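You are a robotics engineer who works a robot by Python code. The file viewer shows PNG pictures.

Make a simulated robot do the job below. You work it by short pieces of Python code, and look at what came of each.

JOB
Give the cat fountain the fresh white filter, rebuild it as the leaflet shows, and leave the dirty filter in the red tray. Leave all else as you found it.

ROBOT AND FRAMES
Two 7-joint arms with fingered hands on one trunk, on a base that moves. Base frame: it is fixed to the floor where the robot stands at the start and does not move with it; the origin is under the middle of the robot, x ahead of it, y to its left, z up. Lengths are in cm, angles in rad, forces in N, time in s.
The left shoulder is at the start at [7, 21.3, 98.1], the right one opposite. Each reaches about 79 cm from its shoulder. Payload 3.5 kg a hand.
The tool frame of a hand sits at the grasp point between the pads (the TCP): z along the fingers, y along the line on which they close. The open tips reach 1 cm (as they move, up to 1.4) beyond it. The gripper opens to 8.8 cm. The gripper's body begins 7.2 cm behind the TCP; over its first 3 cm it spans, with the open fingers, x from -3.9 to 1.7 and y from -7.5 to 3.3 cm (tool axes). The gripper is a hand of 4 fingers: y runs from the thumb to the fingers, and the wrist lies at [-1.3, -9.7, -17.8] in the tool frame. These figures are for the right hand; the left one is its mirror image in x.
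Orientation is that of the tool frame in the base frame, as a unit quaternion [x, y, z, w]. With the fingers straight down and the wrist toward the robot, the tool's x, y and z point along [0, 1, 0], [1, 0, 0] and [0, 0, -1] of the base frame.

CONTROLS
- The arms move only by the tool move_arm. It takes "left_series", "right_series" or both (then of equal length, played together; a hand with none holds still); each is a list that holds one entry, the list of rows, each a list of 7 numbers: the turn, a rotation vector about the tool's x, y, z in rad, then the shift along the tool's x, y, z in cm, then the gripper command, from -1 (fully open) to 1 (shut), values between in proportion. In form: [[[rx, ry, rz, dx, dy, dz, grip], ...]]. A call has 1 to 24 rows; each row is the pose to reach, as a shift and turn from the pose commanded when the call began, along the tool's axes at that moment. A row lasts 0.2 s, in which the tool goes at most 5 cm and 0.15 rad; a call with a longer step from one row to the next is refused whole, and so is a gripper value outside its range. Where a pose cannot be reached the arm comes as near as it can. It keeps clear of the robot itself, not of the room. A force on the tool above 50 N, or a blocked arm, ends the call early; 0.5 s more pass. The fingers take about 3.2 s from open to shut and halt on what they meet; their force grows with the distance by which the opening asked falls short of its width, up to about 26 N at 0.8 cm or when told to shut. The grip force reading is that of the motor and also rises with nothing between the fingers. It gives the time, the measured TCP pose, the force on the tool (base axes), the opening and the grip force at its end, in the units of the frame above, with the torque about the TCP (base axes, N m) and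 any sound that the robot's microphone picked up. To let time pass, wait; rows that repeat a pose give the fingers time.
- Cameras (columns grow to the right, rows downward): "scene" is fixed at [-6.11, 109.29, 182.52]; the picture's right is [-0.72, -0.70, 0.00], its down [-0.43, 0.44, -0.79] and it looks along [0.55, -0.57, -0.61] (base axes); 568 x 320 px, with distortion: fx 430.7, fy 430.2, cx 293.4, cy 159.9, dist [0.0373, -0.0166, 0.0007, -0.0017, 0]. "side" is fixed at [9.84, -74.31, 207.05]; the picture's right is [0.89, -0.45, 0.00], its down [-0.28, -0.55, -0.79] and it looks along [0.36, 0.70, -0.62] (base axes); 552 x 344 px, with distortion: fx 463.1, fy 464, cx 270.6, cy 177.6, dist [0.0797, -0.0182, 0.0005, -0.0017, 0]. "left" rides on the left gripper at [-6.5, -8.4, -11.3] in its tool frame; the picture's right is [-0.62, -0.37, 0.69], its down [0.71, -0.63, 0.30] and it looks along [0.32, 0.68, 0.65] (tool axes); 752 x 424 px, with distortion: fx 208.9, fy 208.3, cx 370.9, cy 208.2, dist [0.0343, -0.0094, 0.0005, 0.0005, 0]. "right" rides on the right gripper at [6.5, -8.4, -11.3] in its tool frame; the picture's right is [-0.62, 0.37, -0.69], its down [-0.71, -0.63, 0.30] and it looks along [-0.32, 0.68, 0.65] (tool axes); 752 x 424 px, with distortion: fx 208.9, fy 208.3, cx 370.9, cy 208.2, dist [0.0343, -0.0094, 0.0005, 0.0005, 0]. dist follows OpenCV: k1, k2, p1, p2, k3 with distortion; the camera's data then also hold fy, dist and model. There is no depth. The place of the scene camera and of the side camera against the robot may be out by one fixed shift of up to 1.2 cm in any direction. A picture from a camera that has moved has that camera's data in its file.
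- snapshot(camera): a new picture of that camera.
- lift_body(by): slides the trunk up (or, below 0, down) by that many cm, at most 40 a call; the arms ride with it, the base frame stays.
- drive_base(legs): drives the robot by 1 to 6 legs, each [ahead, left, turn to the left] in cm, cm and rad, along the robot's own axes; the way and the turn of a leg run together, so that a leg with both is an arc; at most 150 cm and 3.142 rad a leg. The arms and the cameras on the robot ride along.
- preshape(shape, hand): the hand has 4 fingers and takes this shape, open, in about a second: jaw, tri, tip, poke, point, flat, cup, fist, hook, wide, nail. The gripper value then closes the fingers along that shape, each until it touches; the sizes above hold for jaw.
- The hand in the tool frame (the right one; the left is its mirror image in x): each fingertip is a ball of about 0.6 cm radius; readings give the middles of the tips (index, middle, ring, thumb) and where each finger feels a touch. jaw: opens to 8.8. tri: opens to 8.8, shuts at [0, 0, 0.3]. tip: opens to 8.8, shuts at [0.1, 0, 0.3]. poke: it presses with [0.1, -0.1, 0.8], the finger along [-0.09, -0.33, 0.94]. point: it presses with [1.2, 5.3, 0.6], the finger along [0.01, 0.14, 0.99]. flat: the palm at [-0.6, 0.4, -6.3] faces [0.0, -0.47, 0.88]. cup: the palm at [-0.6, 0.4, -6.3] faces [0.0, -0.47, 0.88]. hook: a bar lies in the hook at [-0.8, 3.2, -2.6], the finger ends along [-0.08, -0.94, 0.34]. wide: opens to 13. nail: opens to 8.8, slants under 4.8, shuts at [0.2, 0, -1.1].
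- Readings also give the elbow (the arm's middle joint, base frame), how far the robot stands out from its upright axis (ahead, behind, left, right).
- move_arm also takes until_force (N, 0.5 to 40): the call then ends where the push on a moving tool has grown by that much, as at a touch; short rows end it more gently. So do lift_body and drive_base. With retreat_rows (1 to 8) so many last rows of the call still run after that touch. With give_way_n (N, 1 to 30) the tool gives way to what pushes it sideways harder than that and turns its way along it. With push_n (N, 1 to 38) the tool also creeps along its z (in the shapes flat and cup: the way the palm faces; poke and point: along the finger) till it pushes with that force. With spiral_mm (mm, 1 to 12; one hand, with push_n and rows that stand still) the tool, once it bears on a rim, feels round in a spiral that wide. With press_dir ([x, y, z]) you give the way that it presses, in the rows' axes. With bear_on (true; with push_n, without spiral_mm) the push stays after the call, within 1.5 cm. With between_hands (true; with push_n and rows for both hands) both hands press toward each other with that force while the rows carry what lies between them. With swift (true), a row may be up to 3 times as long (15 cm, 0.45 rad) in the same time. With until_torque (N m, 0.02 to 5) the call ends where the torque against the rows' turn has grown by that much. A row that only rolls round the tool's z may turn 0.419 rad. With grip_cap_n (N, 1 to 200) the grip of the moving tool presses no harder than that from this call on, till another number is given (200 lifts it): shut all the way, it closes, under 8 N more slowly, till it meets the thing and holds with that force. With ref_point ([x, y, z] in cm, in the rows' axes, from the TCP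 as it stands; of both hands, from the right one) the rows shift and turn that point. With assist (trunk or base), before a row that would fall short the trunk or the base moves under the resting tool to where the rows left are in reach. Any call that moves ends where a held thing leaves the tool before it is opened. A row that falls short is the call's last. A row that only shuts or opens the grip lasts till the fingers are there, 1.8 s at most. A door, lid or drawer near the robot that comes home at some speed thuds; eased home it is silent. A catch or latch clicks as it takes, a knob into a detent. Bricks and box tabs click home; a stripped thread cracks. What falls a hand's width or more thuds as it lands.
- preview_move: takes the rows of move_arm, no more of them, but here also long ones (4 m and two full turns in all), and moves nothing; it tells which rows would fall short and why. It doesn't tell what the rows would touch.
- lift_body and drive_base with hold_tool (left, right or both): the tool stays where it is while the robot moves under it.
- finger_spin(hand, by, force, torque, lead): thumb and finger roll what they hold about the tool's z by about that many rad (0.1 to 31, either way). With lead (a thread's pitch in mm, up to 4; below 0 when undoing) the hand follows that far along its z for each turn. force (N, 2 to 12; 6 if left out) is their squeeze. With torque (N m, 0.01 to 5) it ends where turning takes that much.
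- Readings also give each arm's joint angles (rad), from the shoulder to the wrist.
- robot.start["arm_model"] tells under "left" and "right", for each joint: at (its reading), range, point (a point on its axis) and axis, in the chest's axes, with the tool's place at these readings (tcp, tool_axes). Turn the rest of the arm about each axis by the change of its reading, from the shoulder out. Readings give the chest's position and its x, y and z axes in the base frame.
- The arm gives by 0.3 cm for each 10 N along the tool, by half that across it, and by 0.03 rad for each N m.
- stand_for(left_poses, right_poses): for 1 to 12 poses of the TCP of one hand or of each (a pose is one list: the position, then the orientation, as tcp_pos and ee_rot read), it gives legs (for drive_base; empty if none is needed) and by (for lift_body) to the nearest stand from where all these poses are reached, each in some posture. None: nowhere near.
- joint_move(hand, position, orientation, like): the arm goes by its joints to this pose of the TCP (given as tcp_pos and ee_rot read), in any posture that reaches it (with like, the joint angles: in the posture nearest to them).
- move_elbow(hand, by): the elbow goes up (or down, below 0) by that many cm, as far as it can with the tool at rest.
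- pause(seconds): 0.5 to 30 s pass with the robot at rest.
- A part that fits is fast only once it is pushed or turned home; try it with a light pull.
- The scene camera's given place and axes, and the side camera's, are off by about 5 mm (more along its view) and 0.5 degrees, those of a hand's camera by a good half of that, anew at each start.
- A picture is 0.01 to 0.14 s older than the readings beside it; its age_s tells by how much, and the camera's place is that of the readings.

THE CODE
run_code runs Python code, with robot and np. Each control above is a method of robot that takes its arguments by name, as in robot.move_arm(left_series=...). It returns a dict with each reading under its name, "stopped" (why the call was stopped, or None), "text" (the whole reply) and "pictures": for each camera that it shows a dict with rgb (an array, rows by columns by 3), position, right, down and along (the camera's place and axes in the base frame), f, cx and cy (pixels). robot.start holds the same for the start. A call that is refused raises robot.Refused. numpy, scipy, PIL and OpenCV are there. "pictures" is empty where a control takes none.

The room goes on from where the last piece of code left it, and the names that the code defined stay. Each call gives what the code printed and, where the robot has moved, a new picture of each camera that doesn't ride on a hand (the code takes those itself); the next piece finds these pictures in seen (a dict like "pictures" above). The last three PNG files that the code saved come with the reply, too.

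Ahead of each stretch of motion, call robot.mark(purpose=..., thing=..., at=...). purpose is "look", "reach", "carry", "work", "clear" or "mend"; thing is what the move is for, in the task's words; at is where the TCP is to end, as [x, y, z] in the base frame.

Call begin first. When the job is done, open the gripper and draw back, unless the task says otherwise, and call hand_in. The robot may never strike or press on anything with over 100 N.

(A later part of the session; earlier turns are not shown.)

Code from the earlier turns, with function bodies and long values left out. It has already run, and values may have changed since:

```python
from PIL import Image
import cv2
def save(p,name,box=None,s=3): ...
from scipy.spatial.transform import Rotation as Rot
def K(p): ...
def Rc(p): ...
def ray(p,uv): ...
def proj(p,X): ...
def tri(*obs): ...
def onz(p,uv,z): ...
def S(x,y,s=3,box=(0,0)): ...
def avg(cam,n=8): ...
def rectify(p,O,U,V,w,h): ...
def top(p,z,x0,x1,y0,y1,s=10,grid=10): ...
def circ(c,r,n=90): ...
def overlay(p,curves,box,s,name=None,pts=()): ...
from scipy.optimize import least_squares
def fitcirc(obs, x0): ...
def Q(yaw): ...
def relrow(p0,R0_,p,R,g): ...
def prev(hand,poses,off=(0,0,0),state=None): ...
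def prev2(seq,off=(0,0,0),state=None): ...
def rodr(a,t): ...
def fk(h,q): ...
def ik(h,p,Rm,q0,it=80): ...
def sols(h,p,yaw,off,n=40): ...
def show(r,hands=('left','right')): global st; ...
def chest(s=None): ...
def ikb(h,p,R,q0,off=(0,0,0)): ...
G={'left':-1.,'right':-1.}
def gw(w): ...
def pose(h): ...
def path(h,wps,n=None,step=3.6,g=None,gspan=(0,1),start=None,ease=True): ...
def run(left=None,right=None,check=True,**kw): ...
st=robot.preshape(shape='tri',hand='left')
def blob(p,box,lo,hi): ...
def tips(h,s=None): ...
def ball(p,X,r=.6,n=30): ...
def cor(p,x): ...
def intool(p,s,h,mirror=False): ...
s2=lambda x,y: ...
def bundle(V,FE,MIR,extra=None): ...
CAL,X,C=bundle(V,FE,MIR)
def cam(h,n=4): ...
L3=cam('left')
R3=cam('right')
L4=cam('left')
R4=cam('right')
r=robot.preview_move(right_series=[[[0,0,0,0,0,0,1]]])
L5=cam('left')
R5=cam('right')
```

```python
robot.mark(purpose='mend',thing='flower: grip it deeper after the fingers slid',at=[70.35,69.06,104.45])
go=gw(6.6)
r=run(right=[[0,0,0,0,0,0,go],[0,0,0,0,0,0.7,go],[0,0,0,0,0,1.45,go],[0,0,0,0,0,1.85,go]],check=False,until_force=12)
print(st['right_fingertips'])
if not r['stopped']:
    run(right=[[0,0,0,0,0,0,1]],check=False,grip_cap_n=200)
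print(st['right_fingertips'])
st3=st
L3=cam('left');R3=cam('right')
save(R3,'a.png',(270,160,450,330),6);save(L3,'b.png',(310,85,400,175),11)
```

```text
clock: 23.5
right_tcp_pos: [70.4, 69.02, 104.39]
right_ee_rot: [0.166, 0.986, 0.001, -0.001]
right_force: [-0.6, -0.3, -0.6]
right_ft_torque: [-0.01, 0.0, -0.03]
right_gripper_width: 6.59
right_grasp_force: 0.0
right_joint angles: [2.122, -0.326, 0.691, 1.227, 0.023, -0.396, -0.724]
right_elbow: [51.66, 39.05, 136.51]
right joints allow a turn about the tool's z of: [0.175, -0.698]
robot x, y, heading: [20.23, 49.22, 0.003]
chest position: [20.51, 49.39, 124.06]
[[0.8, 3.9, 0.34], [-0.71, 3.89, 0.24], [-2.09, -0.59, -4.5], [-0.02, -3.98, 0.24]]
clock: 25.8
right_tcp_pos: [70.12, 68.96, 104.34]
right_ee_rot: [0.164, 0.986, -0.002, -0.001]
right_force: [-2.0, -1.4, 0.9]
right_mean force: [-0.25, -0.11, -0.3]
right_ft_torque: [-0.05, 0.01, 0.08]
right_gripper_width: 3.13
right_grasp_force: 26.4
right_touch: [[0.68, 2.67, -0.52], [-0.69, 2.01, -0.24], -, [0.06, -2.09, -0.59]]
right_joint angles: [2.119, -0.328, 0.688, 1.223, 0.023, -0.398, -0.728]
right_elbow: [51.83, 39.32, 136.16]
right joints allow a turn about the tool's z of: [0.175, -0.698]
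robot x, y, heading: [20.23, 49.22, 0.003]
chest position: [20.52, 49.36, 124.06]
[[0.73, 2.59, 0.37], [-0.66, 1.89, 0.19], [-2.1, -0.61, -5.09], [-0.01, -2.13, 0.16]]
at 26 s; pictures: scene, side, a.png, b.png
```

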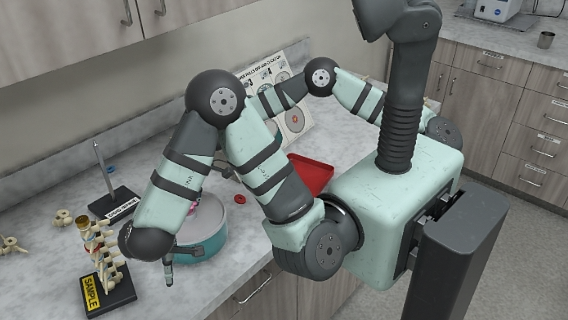

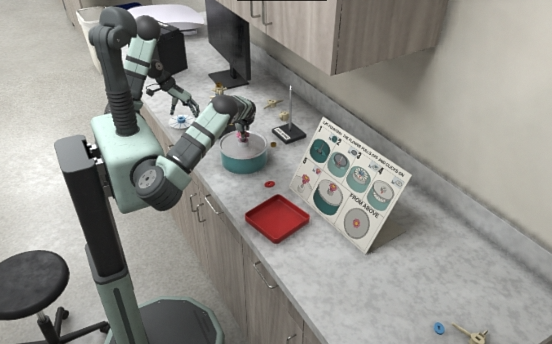

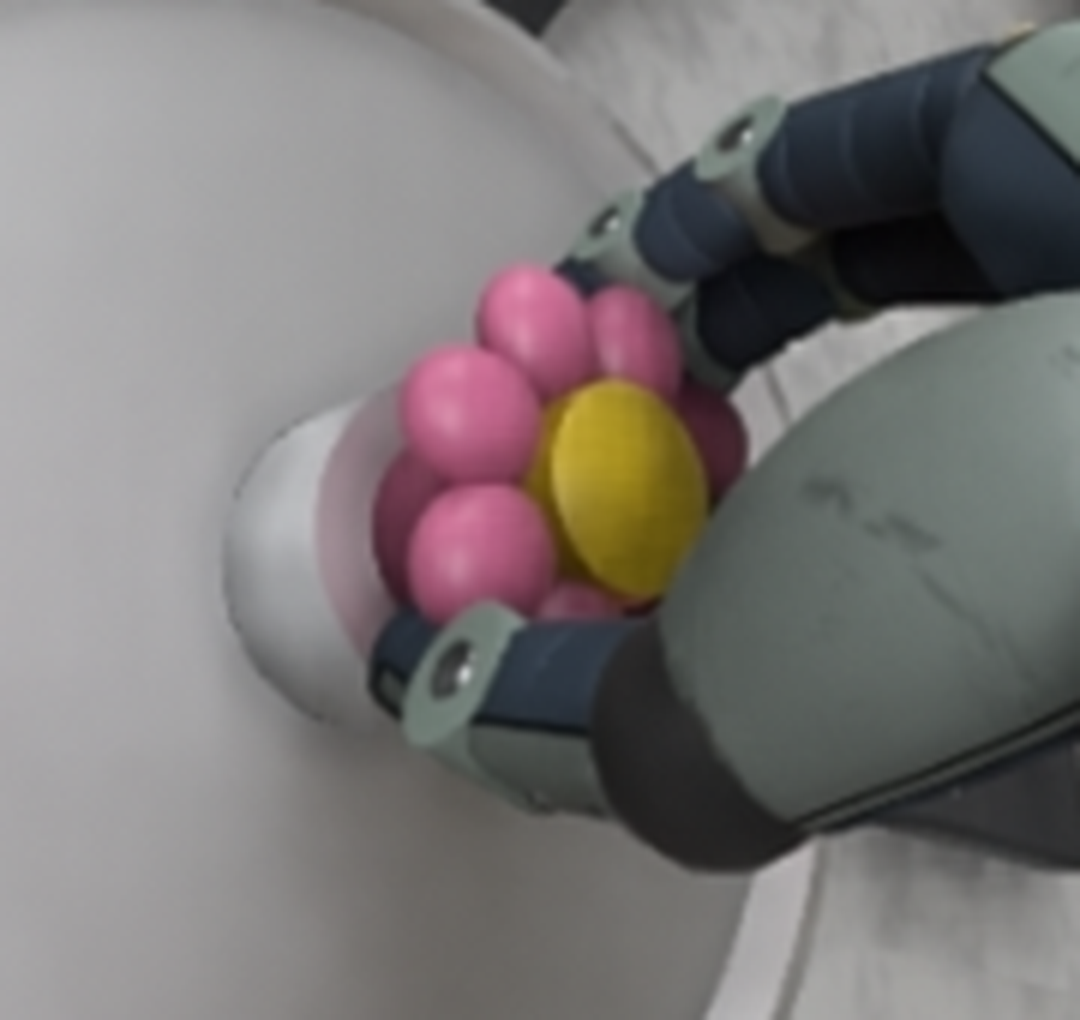

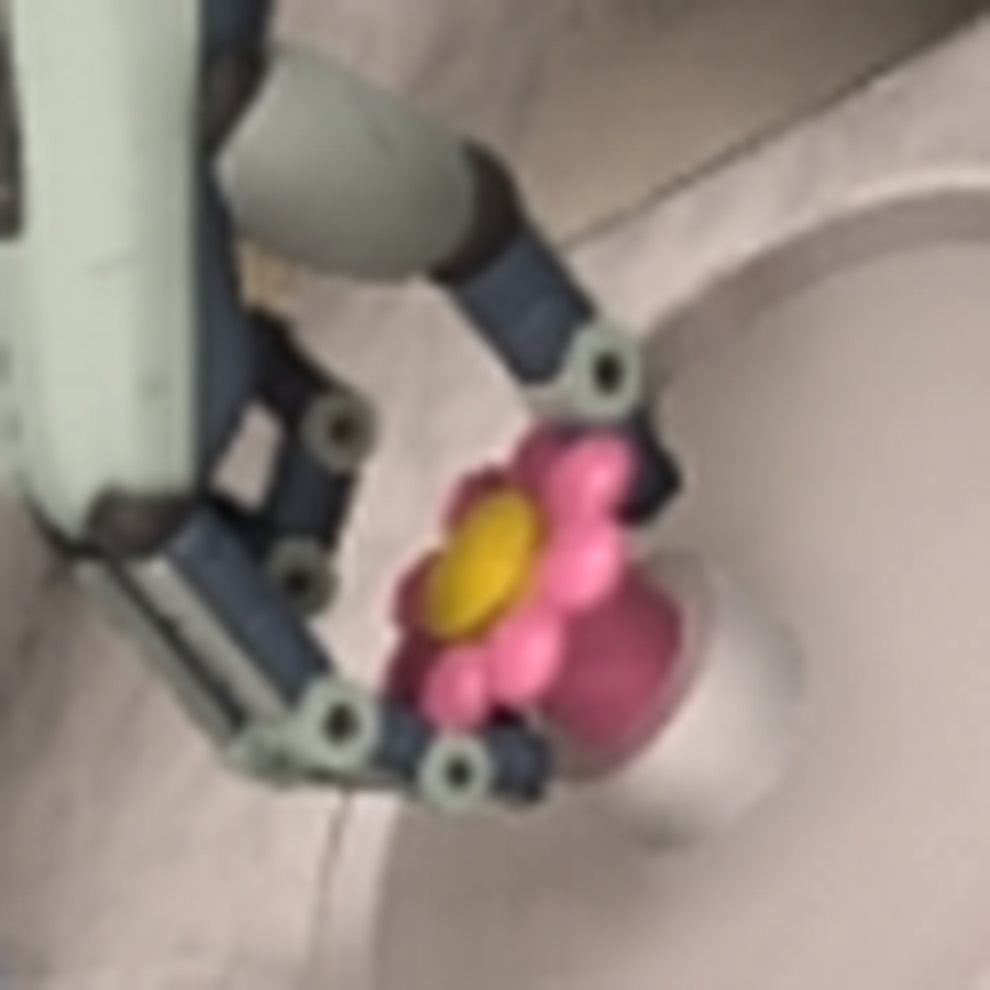

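```python
robot.mark(purpose='work',thing='flower: pull it off the pipe',at=[70.25,69.0,105.6])
run(right=[[0,0,0,0,0,-d,1] for d in (0.2,0.45,0.7,0.95,1.2)],check=False,until_force=25)
print(st['right_fingertips'])
st4=st
L4=cam('left');R4=cam('right')
save(R4,'a.png',(270,160,450,330),6)
Image.fromarray(np.hstack([overlay(p,[],(320,85,455,225),6) for p in (L3,L4)])).save('b.png')
```

```text
clock: 27.3
right_tcp_pos: [70.24, 68.96, 105.58]
right_ee_rot: [0.166, 0.986, 0.001, 0.0]
right_force: [0.0, -0.8, -0.1]
right_ft_torque: [-0.04, -0.01, -0.02]
right_gripper_width: 3.02
right_grasp_force: 18.0
right_touch: [[0.53, 2.67, -1.07], [-0.79, 1.91, 0.04], -, [-0.01, -2.01, -0.79]]
right_joint angles: [2.147, -0.321, 0.7, 1.229, 0.024, -0.414, -0.716]
right_elbow: [51.45, 39.21, 137.37]
right joints allow a turn about the tool's z of: [0.175, -0.698]
robot x, y, heading: [20.23, 49.23, 0.003]
chest position: [20.5, 49.4, 124.07]
heard: pop
[[0.79, 2.14, 0.16], [-0.78, 1.92, 0.32], [-2.04, -0.25, -5.49], [0.01, -1.76, 0.09]]
at 27 s; pictures: scene, side, a.png, b.png
```

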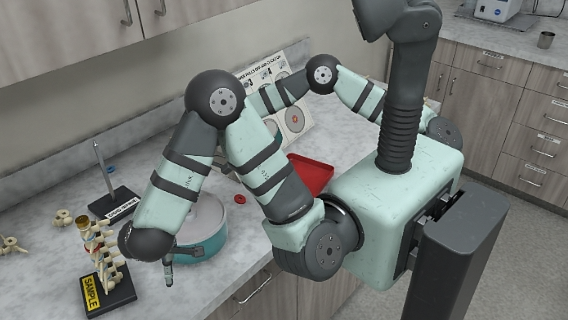

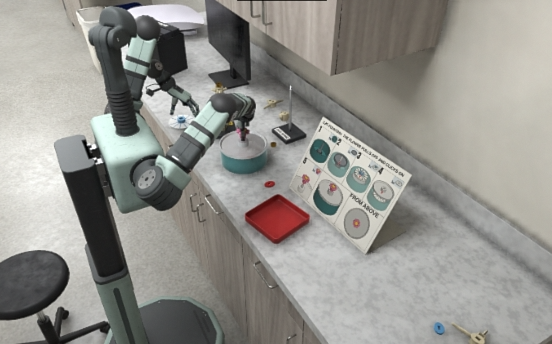

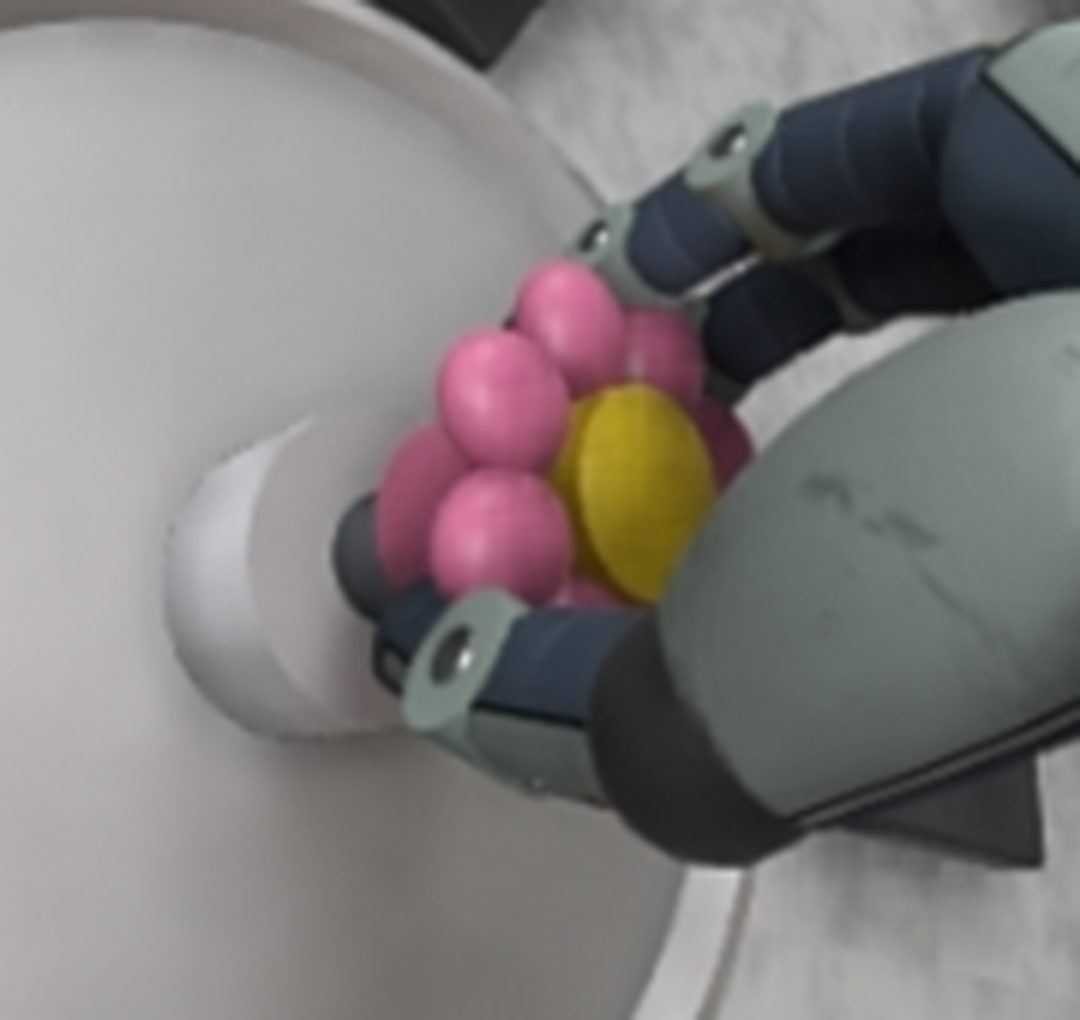

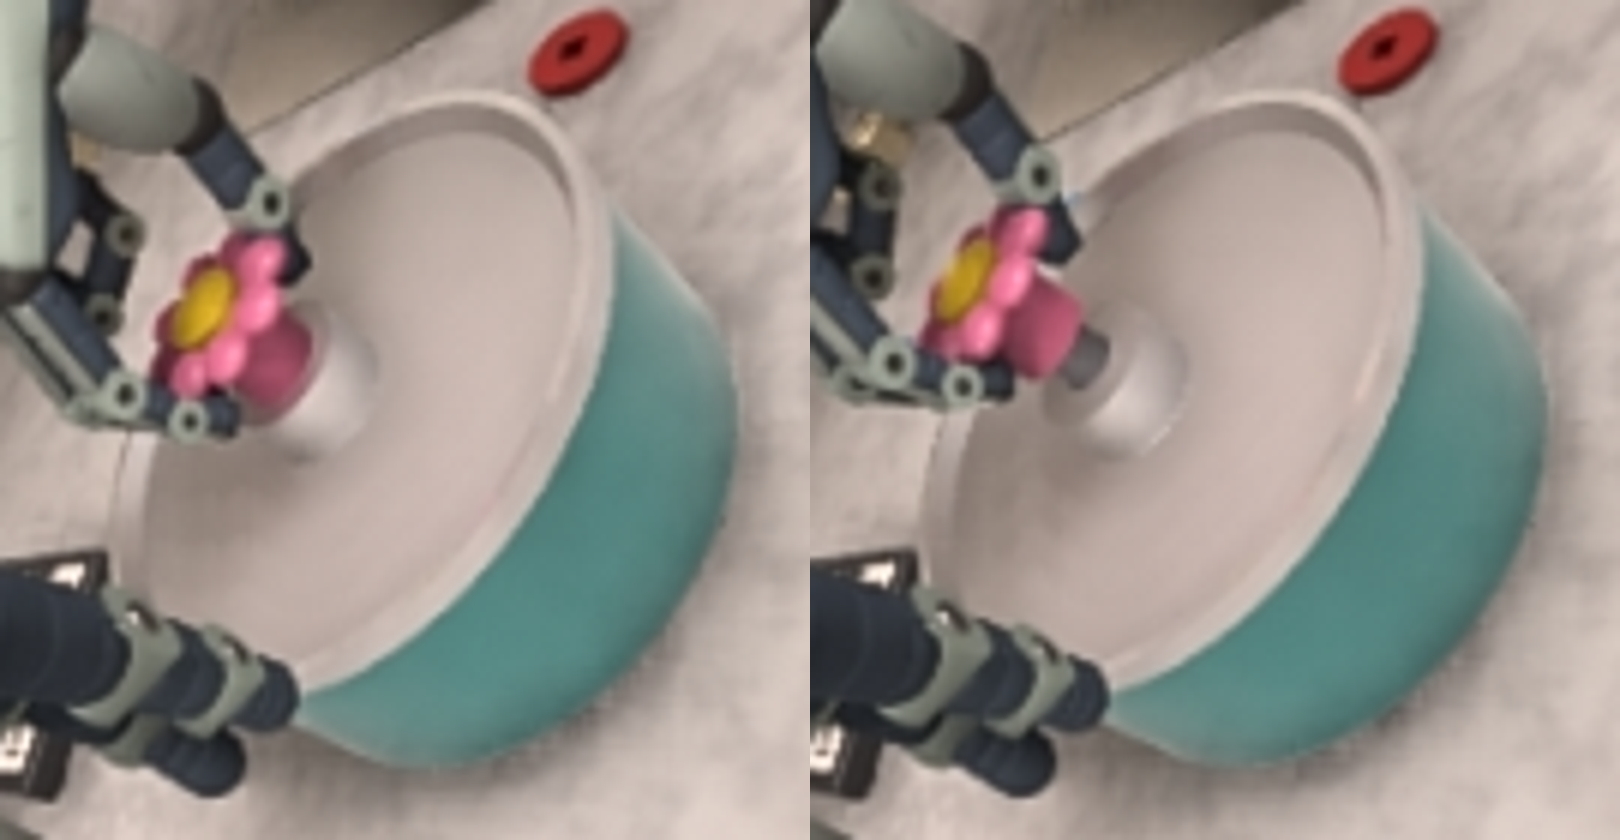

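```python
robot.mark(purpose='carry',thing='flower: lift it off and hold it aside',at=[62,10,106])
run(right=[[0,0,0,0,0,-d,1] for d in (0.2,0.7,1.5,2.4,3.0)],check=False,grip_cap_n=9)
print(st['right_fingertips'])
st5=st
L5=cam('left');R5=cam('right')
save(R5,'a.png',(270,160,450,330),6);save(L5,'b.png',(300,80,400,175),11)
```

```text
clock: 28.8
right_tcp_pos: [70.45, 69.04, 108.71]
right_ee_rot: [0.166, 0.986, 0.001, -0.001]
right_force: [0.5, 0.2, -0.4]
right_ft_torque: [0.0, -0.02, -0.01]
right_gripper_width: 3.18
right_grasp_force: 5.6
right_touch: [[0.53, 2.8, -1.01], [-0.64, 2.26, -0.24], -, [-0.08, -2.05, -0.8]]
right_joint angles: [2.204, -0.305, 0.724, 1.222, 0.028, -0.473, -0.693]
right_elbow: [50.82, 38.39, 138.66]
right joints allow a turn about the tool's z of: [0.175, -0.698]
robot x, y, heading: [20.23, 49.22, 0.003]
chest position: [20.49, 49.39, 124.06]
[[0.8, 2.38, 0.31], [-0.87, 1.98, 0.24], [-2.04, -0.25, -5.49], [-0.09, -2.02, 0.17]]
at 29 s; pictures: scene, side, a.png, b.png
```

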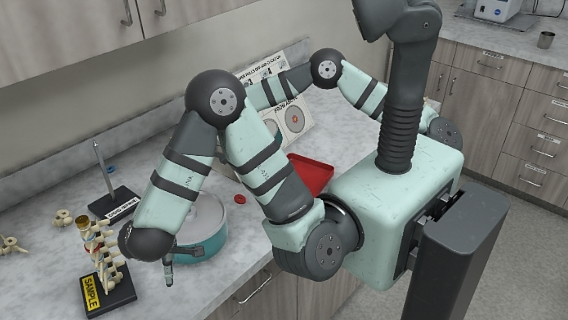

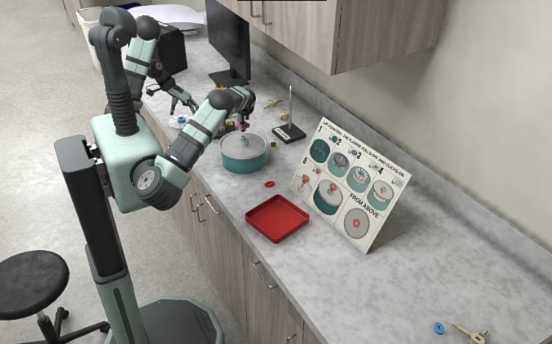

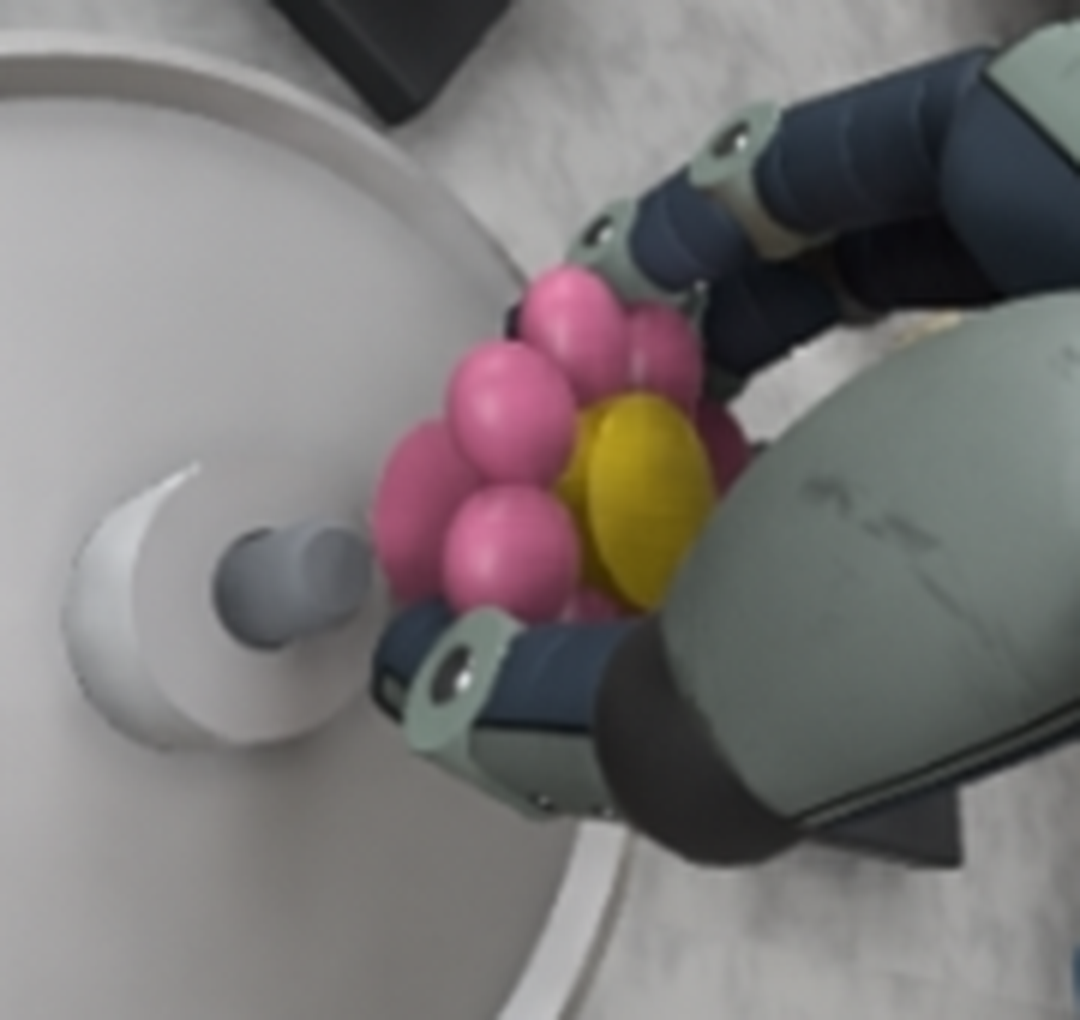

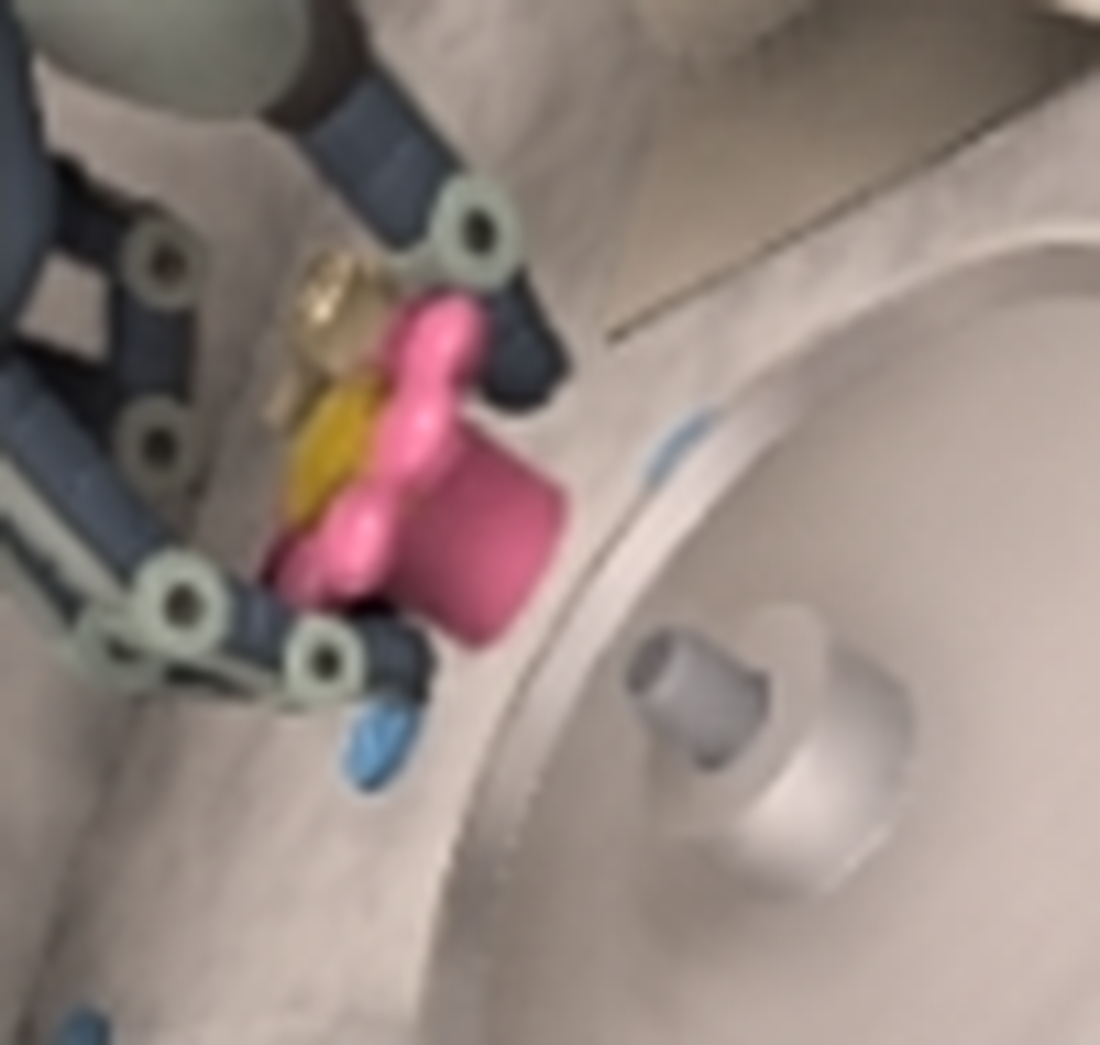

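```python
bR=(270,160);bL=(300,80)
print('pipe top',tri((R5,S(333,565,6,bR)),(L5,S(652,662,11,bL))))
def pixrays(p,box,ss=2):
    us=box[0]+(np.arange((box[2]-box[0])*ss)+.5)/ss-.5;vs=box[1]+(np.arange((box[3]-box[1])*ss)+.5)/ss-.5
    U,V_=np.meshgrid(us,vs);n=cv2.undistortPoints(np.stack([U,V_],-1).reshape(-1,1,2),K(p),np.array(p['dist'],float))[:,0]
    d=np.c_[n,np.ones(len(n))]@Rc(p);return d/np.linalg.norm(d,axis=1)[:,None],U.shape
def ellout(o,c,M,n=40):
    # outline of ellipsoid c+M*unit seen from o
    q=np.linalg.solve(M,o-c);L=np.linalg.norm(q);d=q/L;a=np.cross(d,[0.01,0,1.]);a/=np.linalg.norm(a);b=np.cross(d,a)
    t=np.linspace(0,2*np.pi,n);return c+(d/L+np.sqrt(1-1/L**2)*(np.outer(np.cos(t),a)+np.outer(np.sin(t),b)))@M.T
FD=dict(rp=1.9,a=0.85,b=0.72,c=0.42,zy=0.55,ry=1.25,zs=-2.7,rs=1.35)
def flowercurves(p,c,R,FD=FD):
    o=np.array(p['position']);M=R.as_matrix();cur=[]
    pet=[]
    for k in range(8):
        Z=Rot.from_euler('z',45*k,degrees=True).as_matrix()
        pet.append(ellout(o,c+M@Z@[FD['rp'],0,0],M@Z@np.diag([FD['a'],FD['b'],FD['c']])))
    return pet,c+circ([0,0,FD['zy']],FD['ry'],60)@M.T,c+circ([0,0,FD['zs']],FD['rs'],60)@M.T
def fov(p,c,R,box,s):
    pet,y,sb=flowercurves(p,np.array(c,float),R);return overlay(p,[y,sb,np.vstack(pet)],box,s)
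c0=[70.42,69.12,105.15];Rf0=Rot.from_euler('z',3,degrees=True)
Image.fromarray(np.hstack([fov(C['R2'],c0,Rf0,(285,215,365,295),8),fov(C['R1'],c0,Rf0,(296,185,360,249),10),fov(C['L1'],c0,Rf0,(340,118,380,158),16)])).save('a.png')
c=[70.42,69.12]
cur=[circ(c+[100.3],2.1),circ(c+[102.3],2.1),circ(c+[102.3],.8,30),circ(c+[104.2],.5,20),circ(c+[103.8],.72,30)]
Image.fromarray(np.hstack([overlay(R5,cur,(272,222,344,294),10),overlay(L5,cur,(350,127,390,167),18)])).save('b.png')
```

```text
pipe top (array([ 70.62,  69.15, 104.28]), [0.03, 0.03])
at 29 s; pictures: a.png, b.png
```

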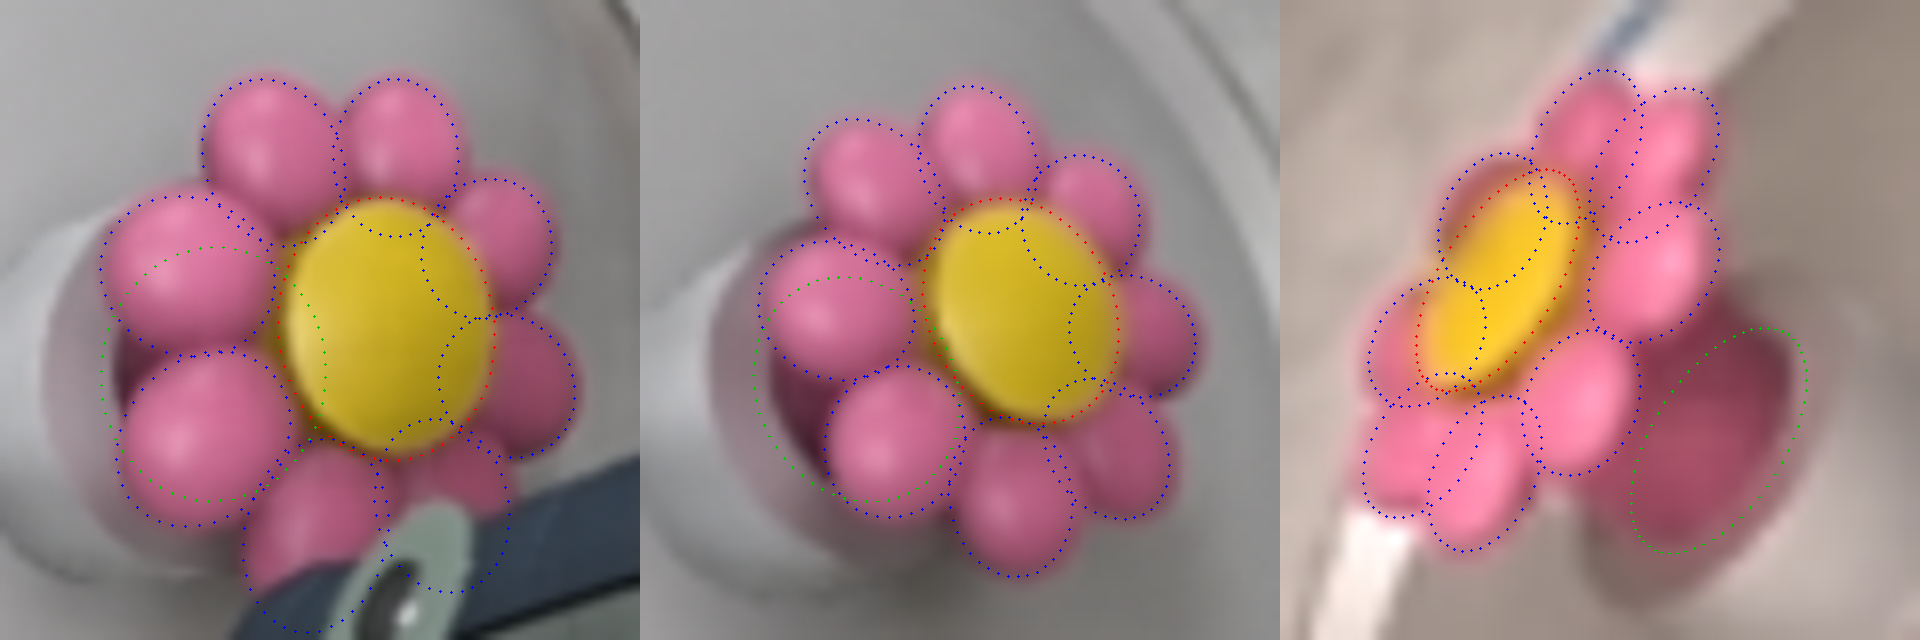

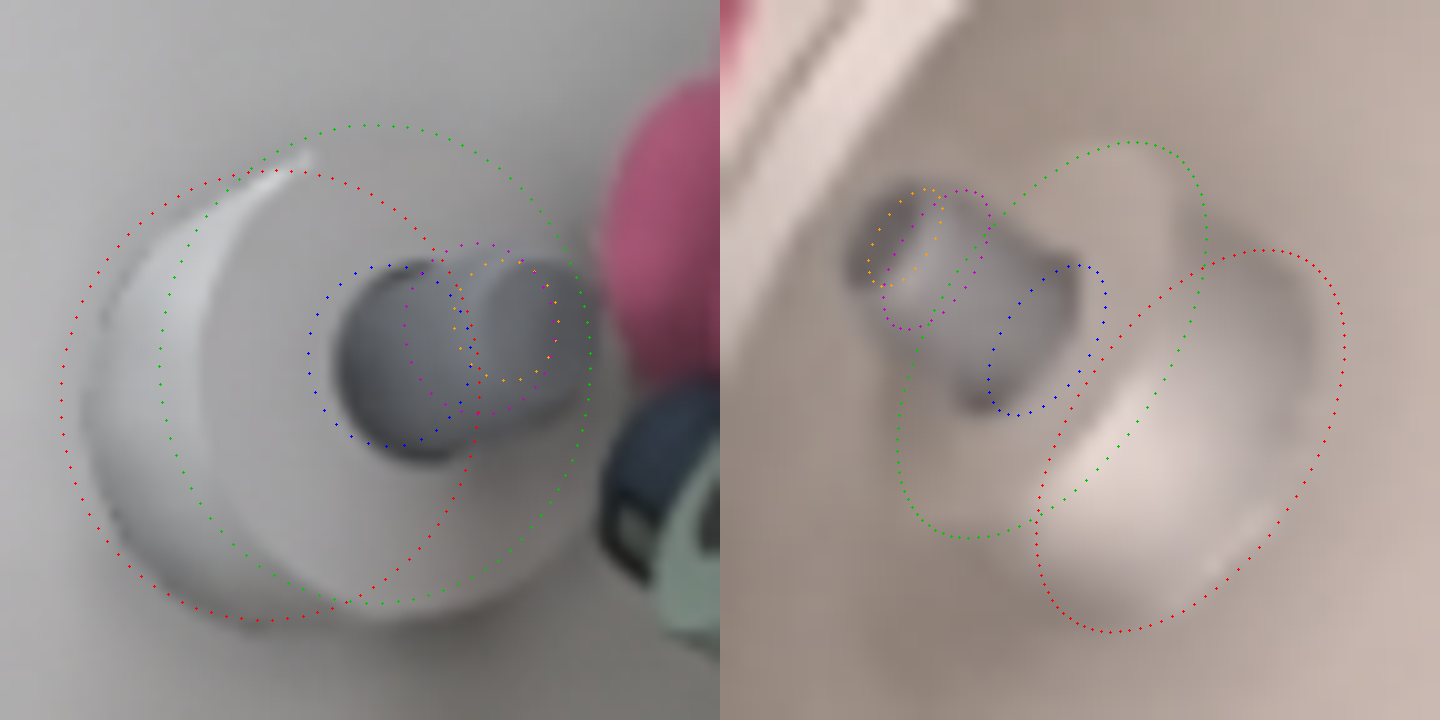

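```python
FD.update(zs=-2.6,rs=1.33,zy=0.58,ry=1.22)
def segdist(uv,Cv):
    a=Cv[:-1];b=Cv[1:];d=b-a;t=np.clip(((uv-a)*d).sum(1)/np.maximum((d*d).sum(1),1e-12),0,1);q=a+t[:,None]*d
    ds=np.linalg.norm(q-uv,axis=1);i=ds.argmin();m=Cv.mean(0)
    return ds[i]*np.sign(np.linalg.norm(uv-m)-np.linalg.norm(q[i]-m))
def fitflower(obs,c,R):
    def f(x):
        r=[];cache={}
        for p,k,uvs in obs:
            if id(p) not in cache: cache[id(p)]=flowercurves(p,x[:3],Rot.from_rotvec(x[3:])*R)
            pet,y,sb=cache[id(p)];cv=proj(p,y if k=='y' else sb if k=='s' else pet[k])
            r+=[segdist(np.array(u),cv) for u in uvs]
        return r
    res=least_squares(f,np.r_[c,0,0,0],loss='soft_l1',f_scale=.5);print('rms',np.std(res.fun))
    return res.x[:3],Rot.from_rotvec(res.x[3:])*R
E=lambda pts,s,b:[S(x,y,s,b) for x,y in pts]
obs=[(R5,'y',E([(587,490),(600,420),(640,392),(690,425),(712,480),(650,610),(605,560)],6,bR)),
     (R5,3,E([(446,410),(470,355),(515,340),(560,370),(576,420),(550,472),(470,465)],6,bR)),
     (R5,4,E([(442,555),(465,500),(560,505),(579,560),(555,612)],6,bR)),
     (R5,2,E([(522,315),(540,277),(575,266),(610,290),(627,345)],6,bR)),
     (R5,1,E([(660,305),(692,330),(703,375)],6,bR)),
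     (R5,'s',E([(372,520),(385,460),(415,425),(380,570)],6,bR)),
     (L5,'s',E([(568,510),(555,565),(525,615),(485,648)],11,bL)),
     (L5,'y',E([(287,505),(305,440),(340,392),(368,376)],11,bL))]
cF,RF=fitflower(obs,[70.5,69.1,109.7],Rot.from_euler('y',12,degrees=True)*Rf0)
Rt=Rot.from_quat(st5['right_ee_rot'])
print(cF,RF.apply([0,0,1]),np.degrees(np.arccos(RF.apply([0,0,1])[2])),'in tool',Rt.inv().apply(cF-np.array(st5['right_tcp_pos'])),Rt.inv().apply(RF.apply([0,0,1])))
Image.fromarray(np.hstack([fov(R5,cF,RF,(320,195,400,275),9),fov(L5,cF,RF,(318,100,363,145),16)])).save('a.png')
rowsR=path('right',[([69,55,109.5],50),([66,10,101],8)],n=19)
rowsL=path('left',[([66,73.5,109.5],-30),([70.5,69.1,107],-30)],n=11,g=gw(6.4))
rowsL=[[0,0,0,0,0,0,-1]]*8+rowsL
print(robot.preview_move(left_series=[rowsL],right_series=[rowsR])['text'])
```

```text
rms 0.634036658785805
[ 71.    69.16 109.61] [ 0.16 -0.06  0.99] 9.783403796341846 in tool [-0.48  0.29 -0.9 ] [-0.17 -0.   -0.99]
every row is in reach
left fingertips at the last pose, as now bent (base frame): [[74.3, 66.1, 106.9], [75.1, 67.3, 106.8], [70.9, 71.3, 111.8], [66.1, 71.7, 107.0]]
right fingertips at the last pose, as now bent (base frame): [[68.0, 11.1, 100.6], [67.8, 9.5, 100.6], [65.7, 7.9, 106.4], [63.8, 9.6, 100.7]]
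at 29 s; pictures: scene, side, a.png
```

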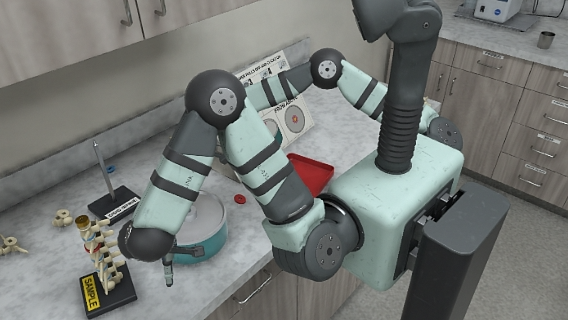

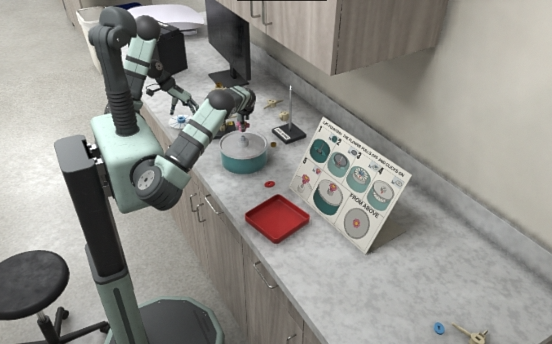

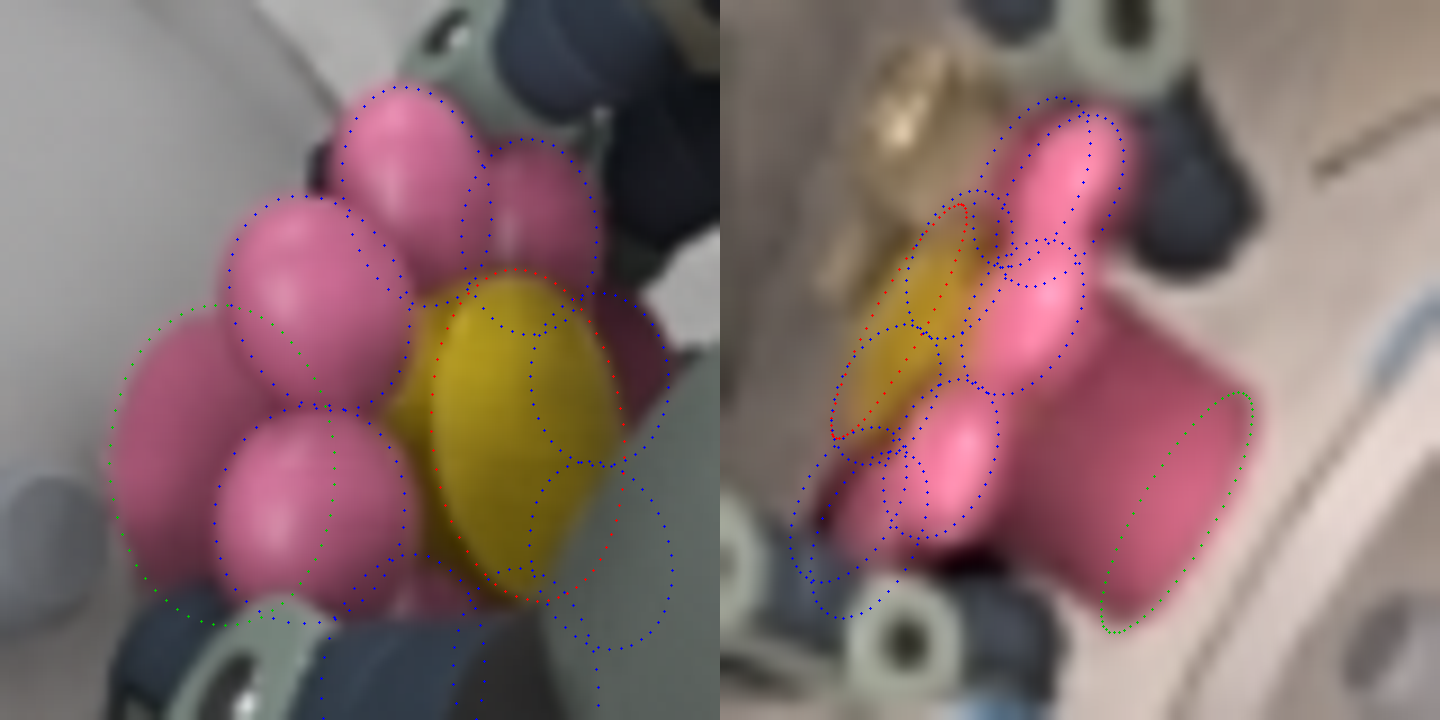

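```python
robot.mark(purpose='reach',thing='lid of the fountain (left hand), while the right hand holds the flower aside',at=[70.5,69.1,101.9])
run(left=rowsL,right=rowsR,check=False)
st6=st
L6=cam('left');R6=cam('right')
save(L6,'left.png',s=2);save(R6,'right.png',s=2)
Image.fromarray(np.hstack([overlay(p,[],(310,180,410,290),7) for p in (R5,R6)])).save('a.png')
```

```text
clock: 33.9
left_tcp_pos: [70.61, 69.36, 107.1]
left_ee_rot: [0.866, 0.5, -0.001, -0.002]
left_force: [-0.5, -0.1, 0.0]
left_ft_torque: [0.0, 0.02, 0.0]
left_gripper_width: 6.72
left_grasp_force: 5.5
left_joint angles: [2.487, -0.202, -0.506, 2.002, -0.848, 0.03, -0.461]
left_elbow: [46.82, 66.0, 145.44]
right_tcp_pos: [65.74, 9.94, 100.73]
right_ee_rot: [0.655, 0.755, 0.001, -0.002]
right_force: [0.0, -0.1, 0.2]
right_ft_torque: [-0.01, 0.01, 0.0]
right_gripper_width: 3.21
right_grasp_force: 6.7
right_touch: [[0.51, 2.79, -1.03], [-0.55, 2.21, -0.28], -, [-0.05, -2.16, -0.77]]
right_joint angles: [2.798, 0.892, -0.284, 2.04, 0.127, 0.042, -1.005]
right_elbow: [35.73, 4.42, 140.1]
left joints allow a turn about the tool's z of: [1.571, -0.175]
right joints allow a turn about the tool's z of: [4.189, -3.491]
robot x, y, heading: [20.23, 49.22, 0.003]
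chest position: [20.55, 49.08, 124.11]
at 34 s; pictures: scene, side, left.png, right.png, a.png
```

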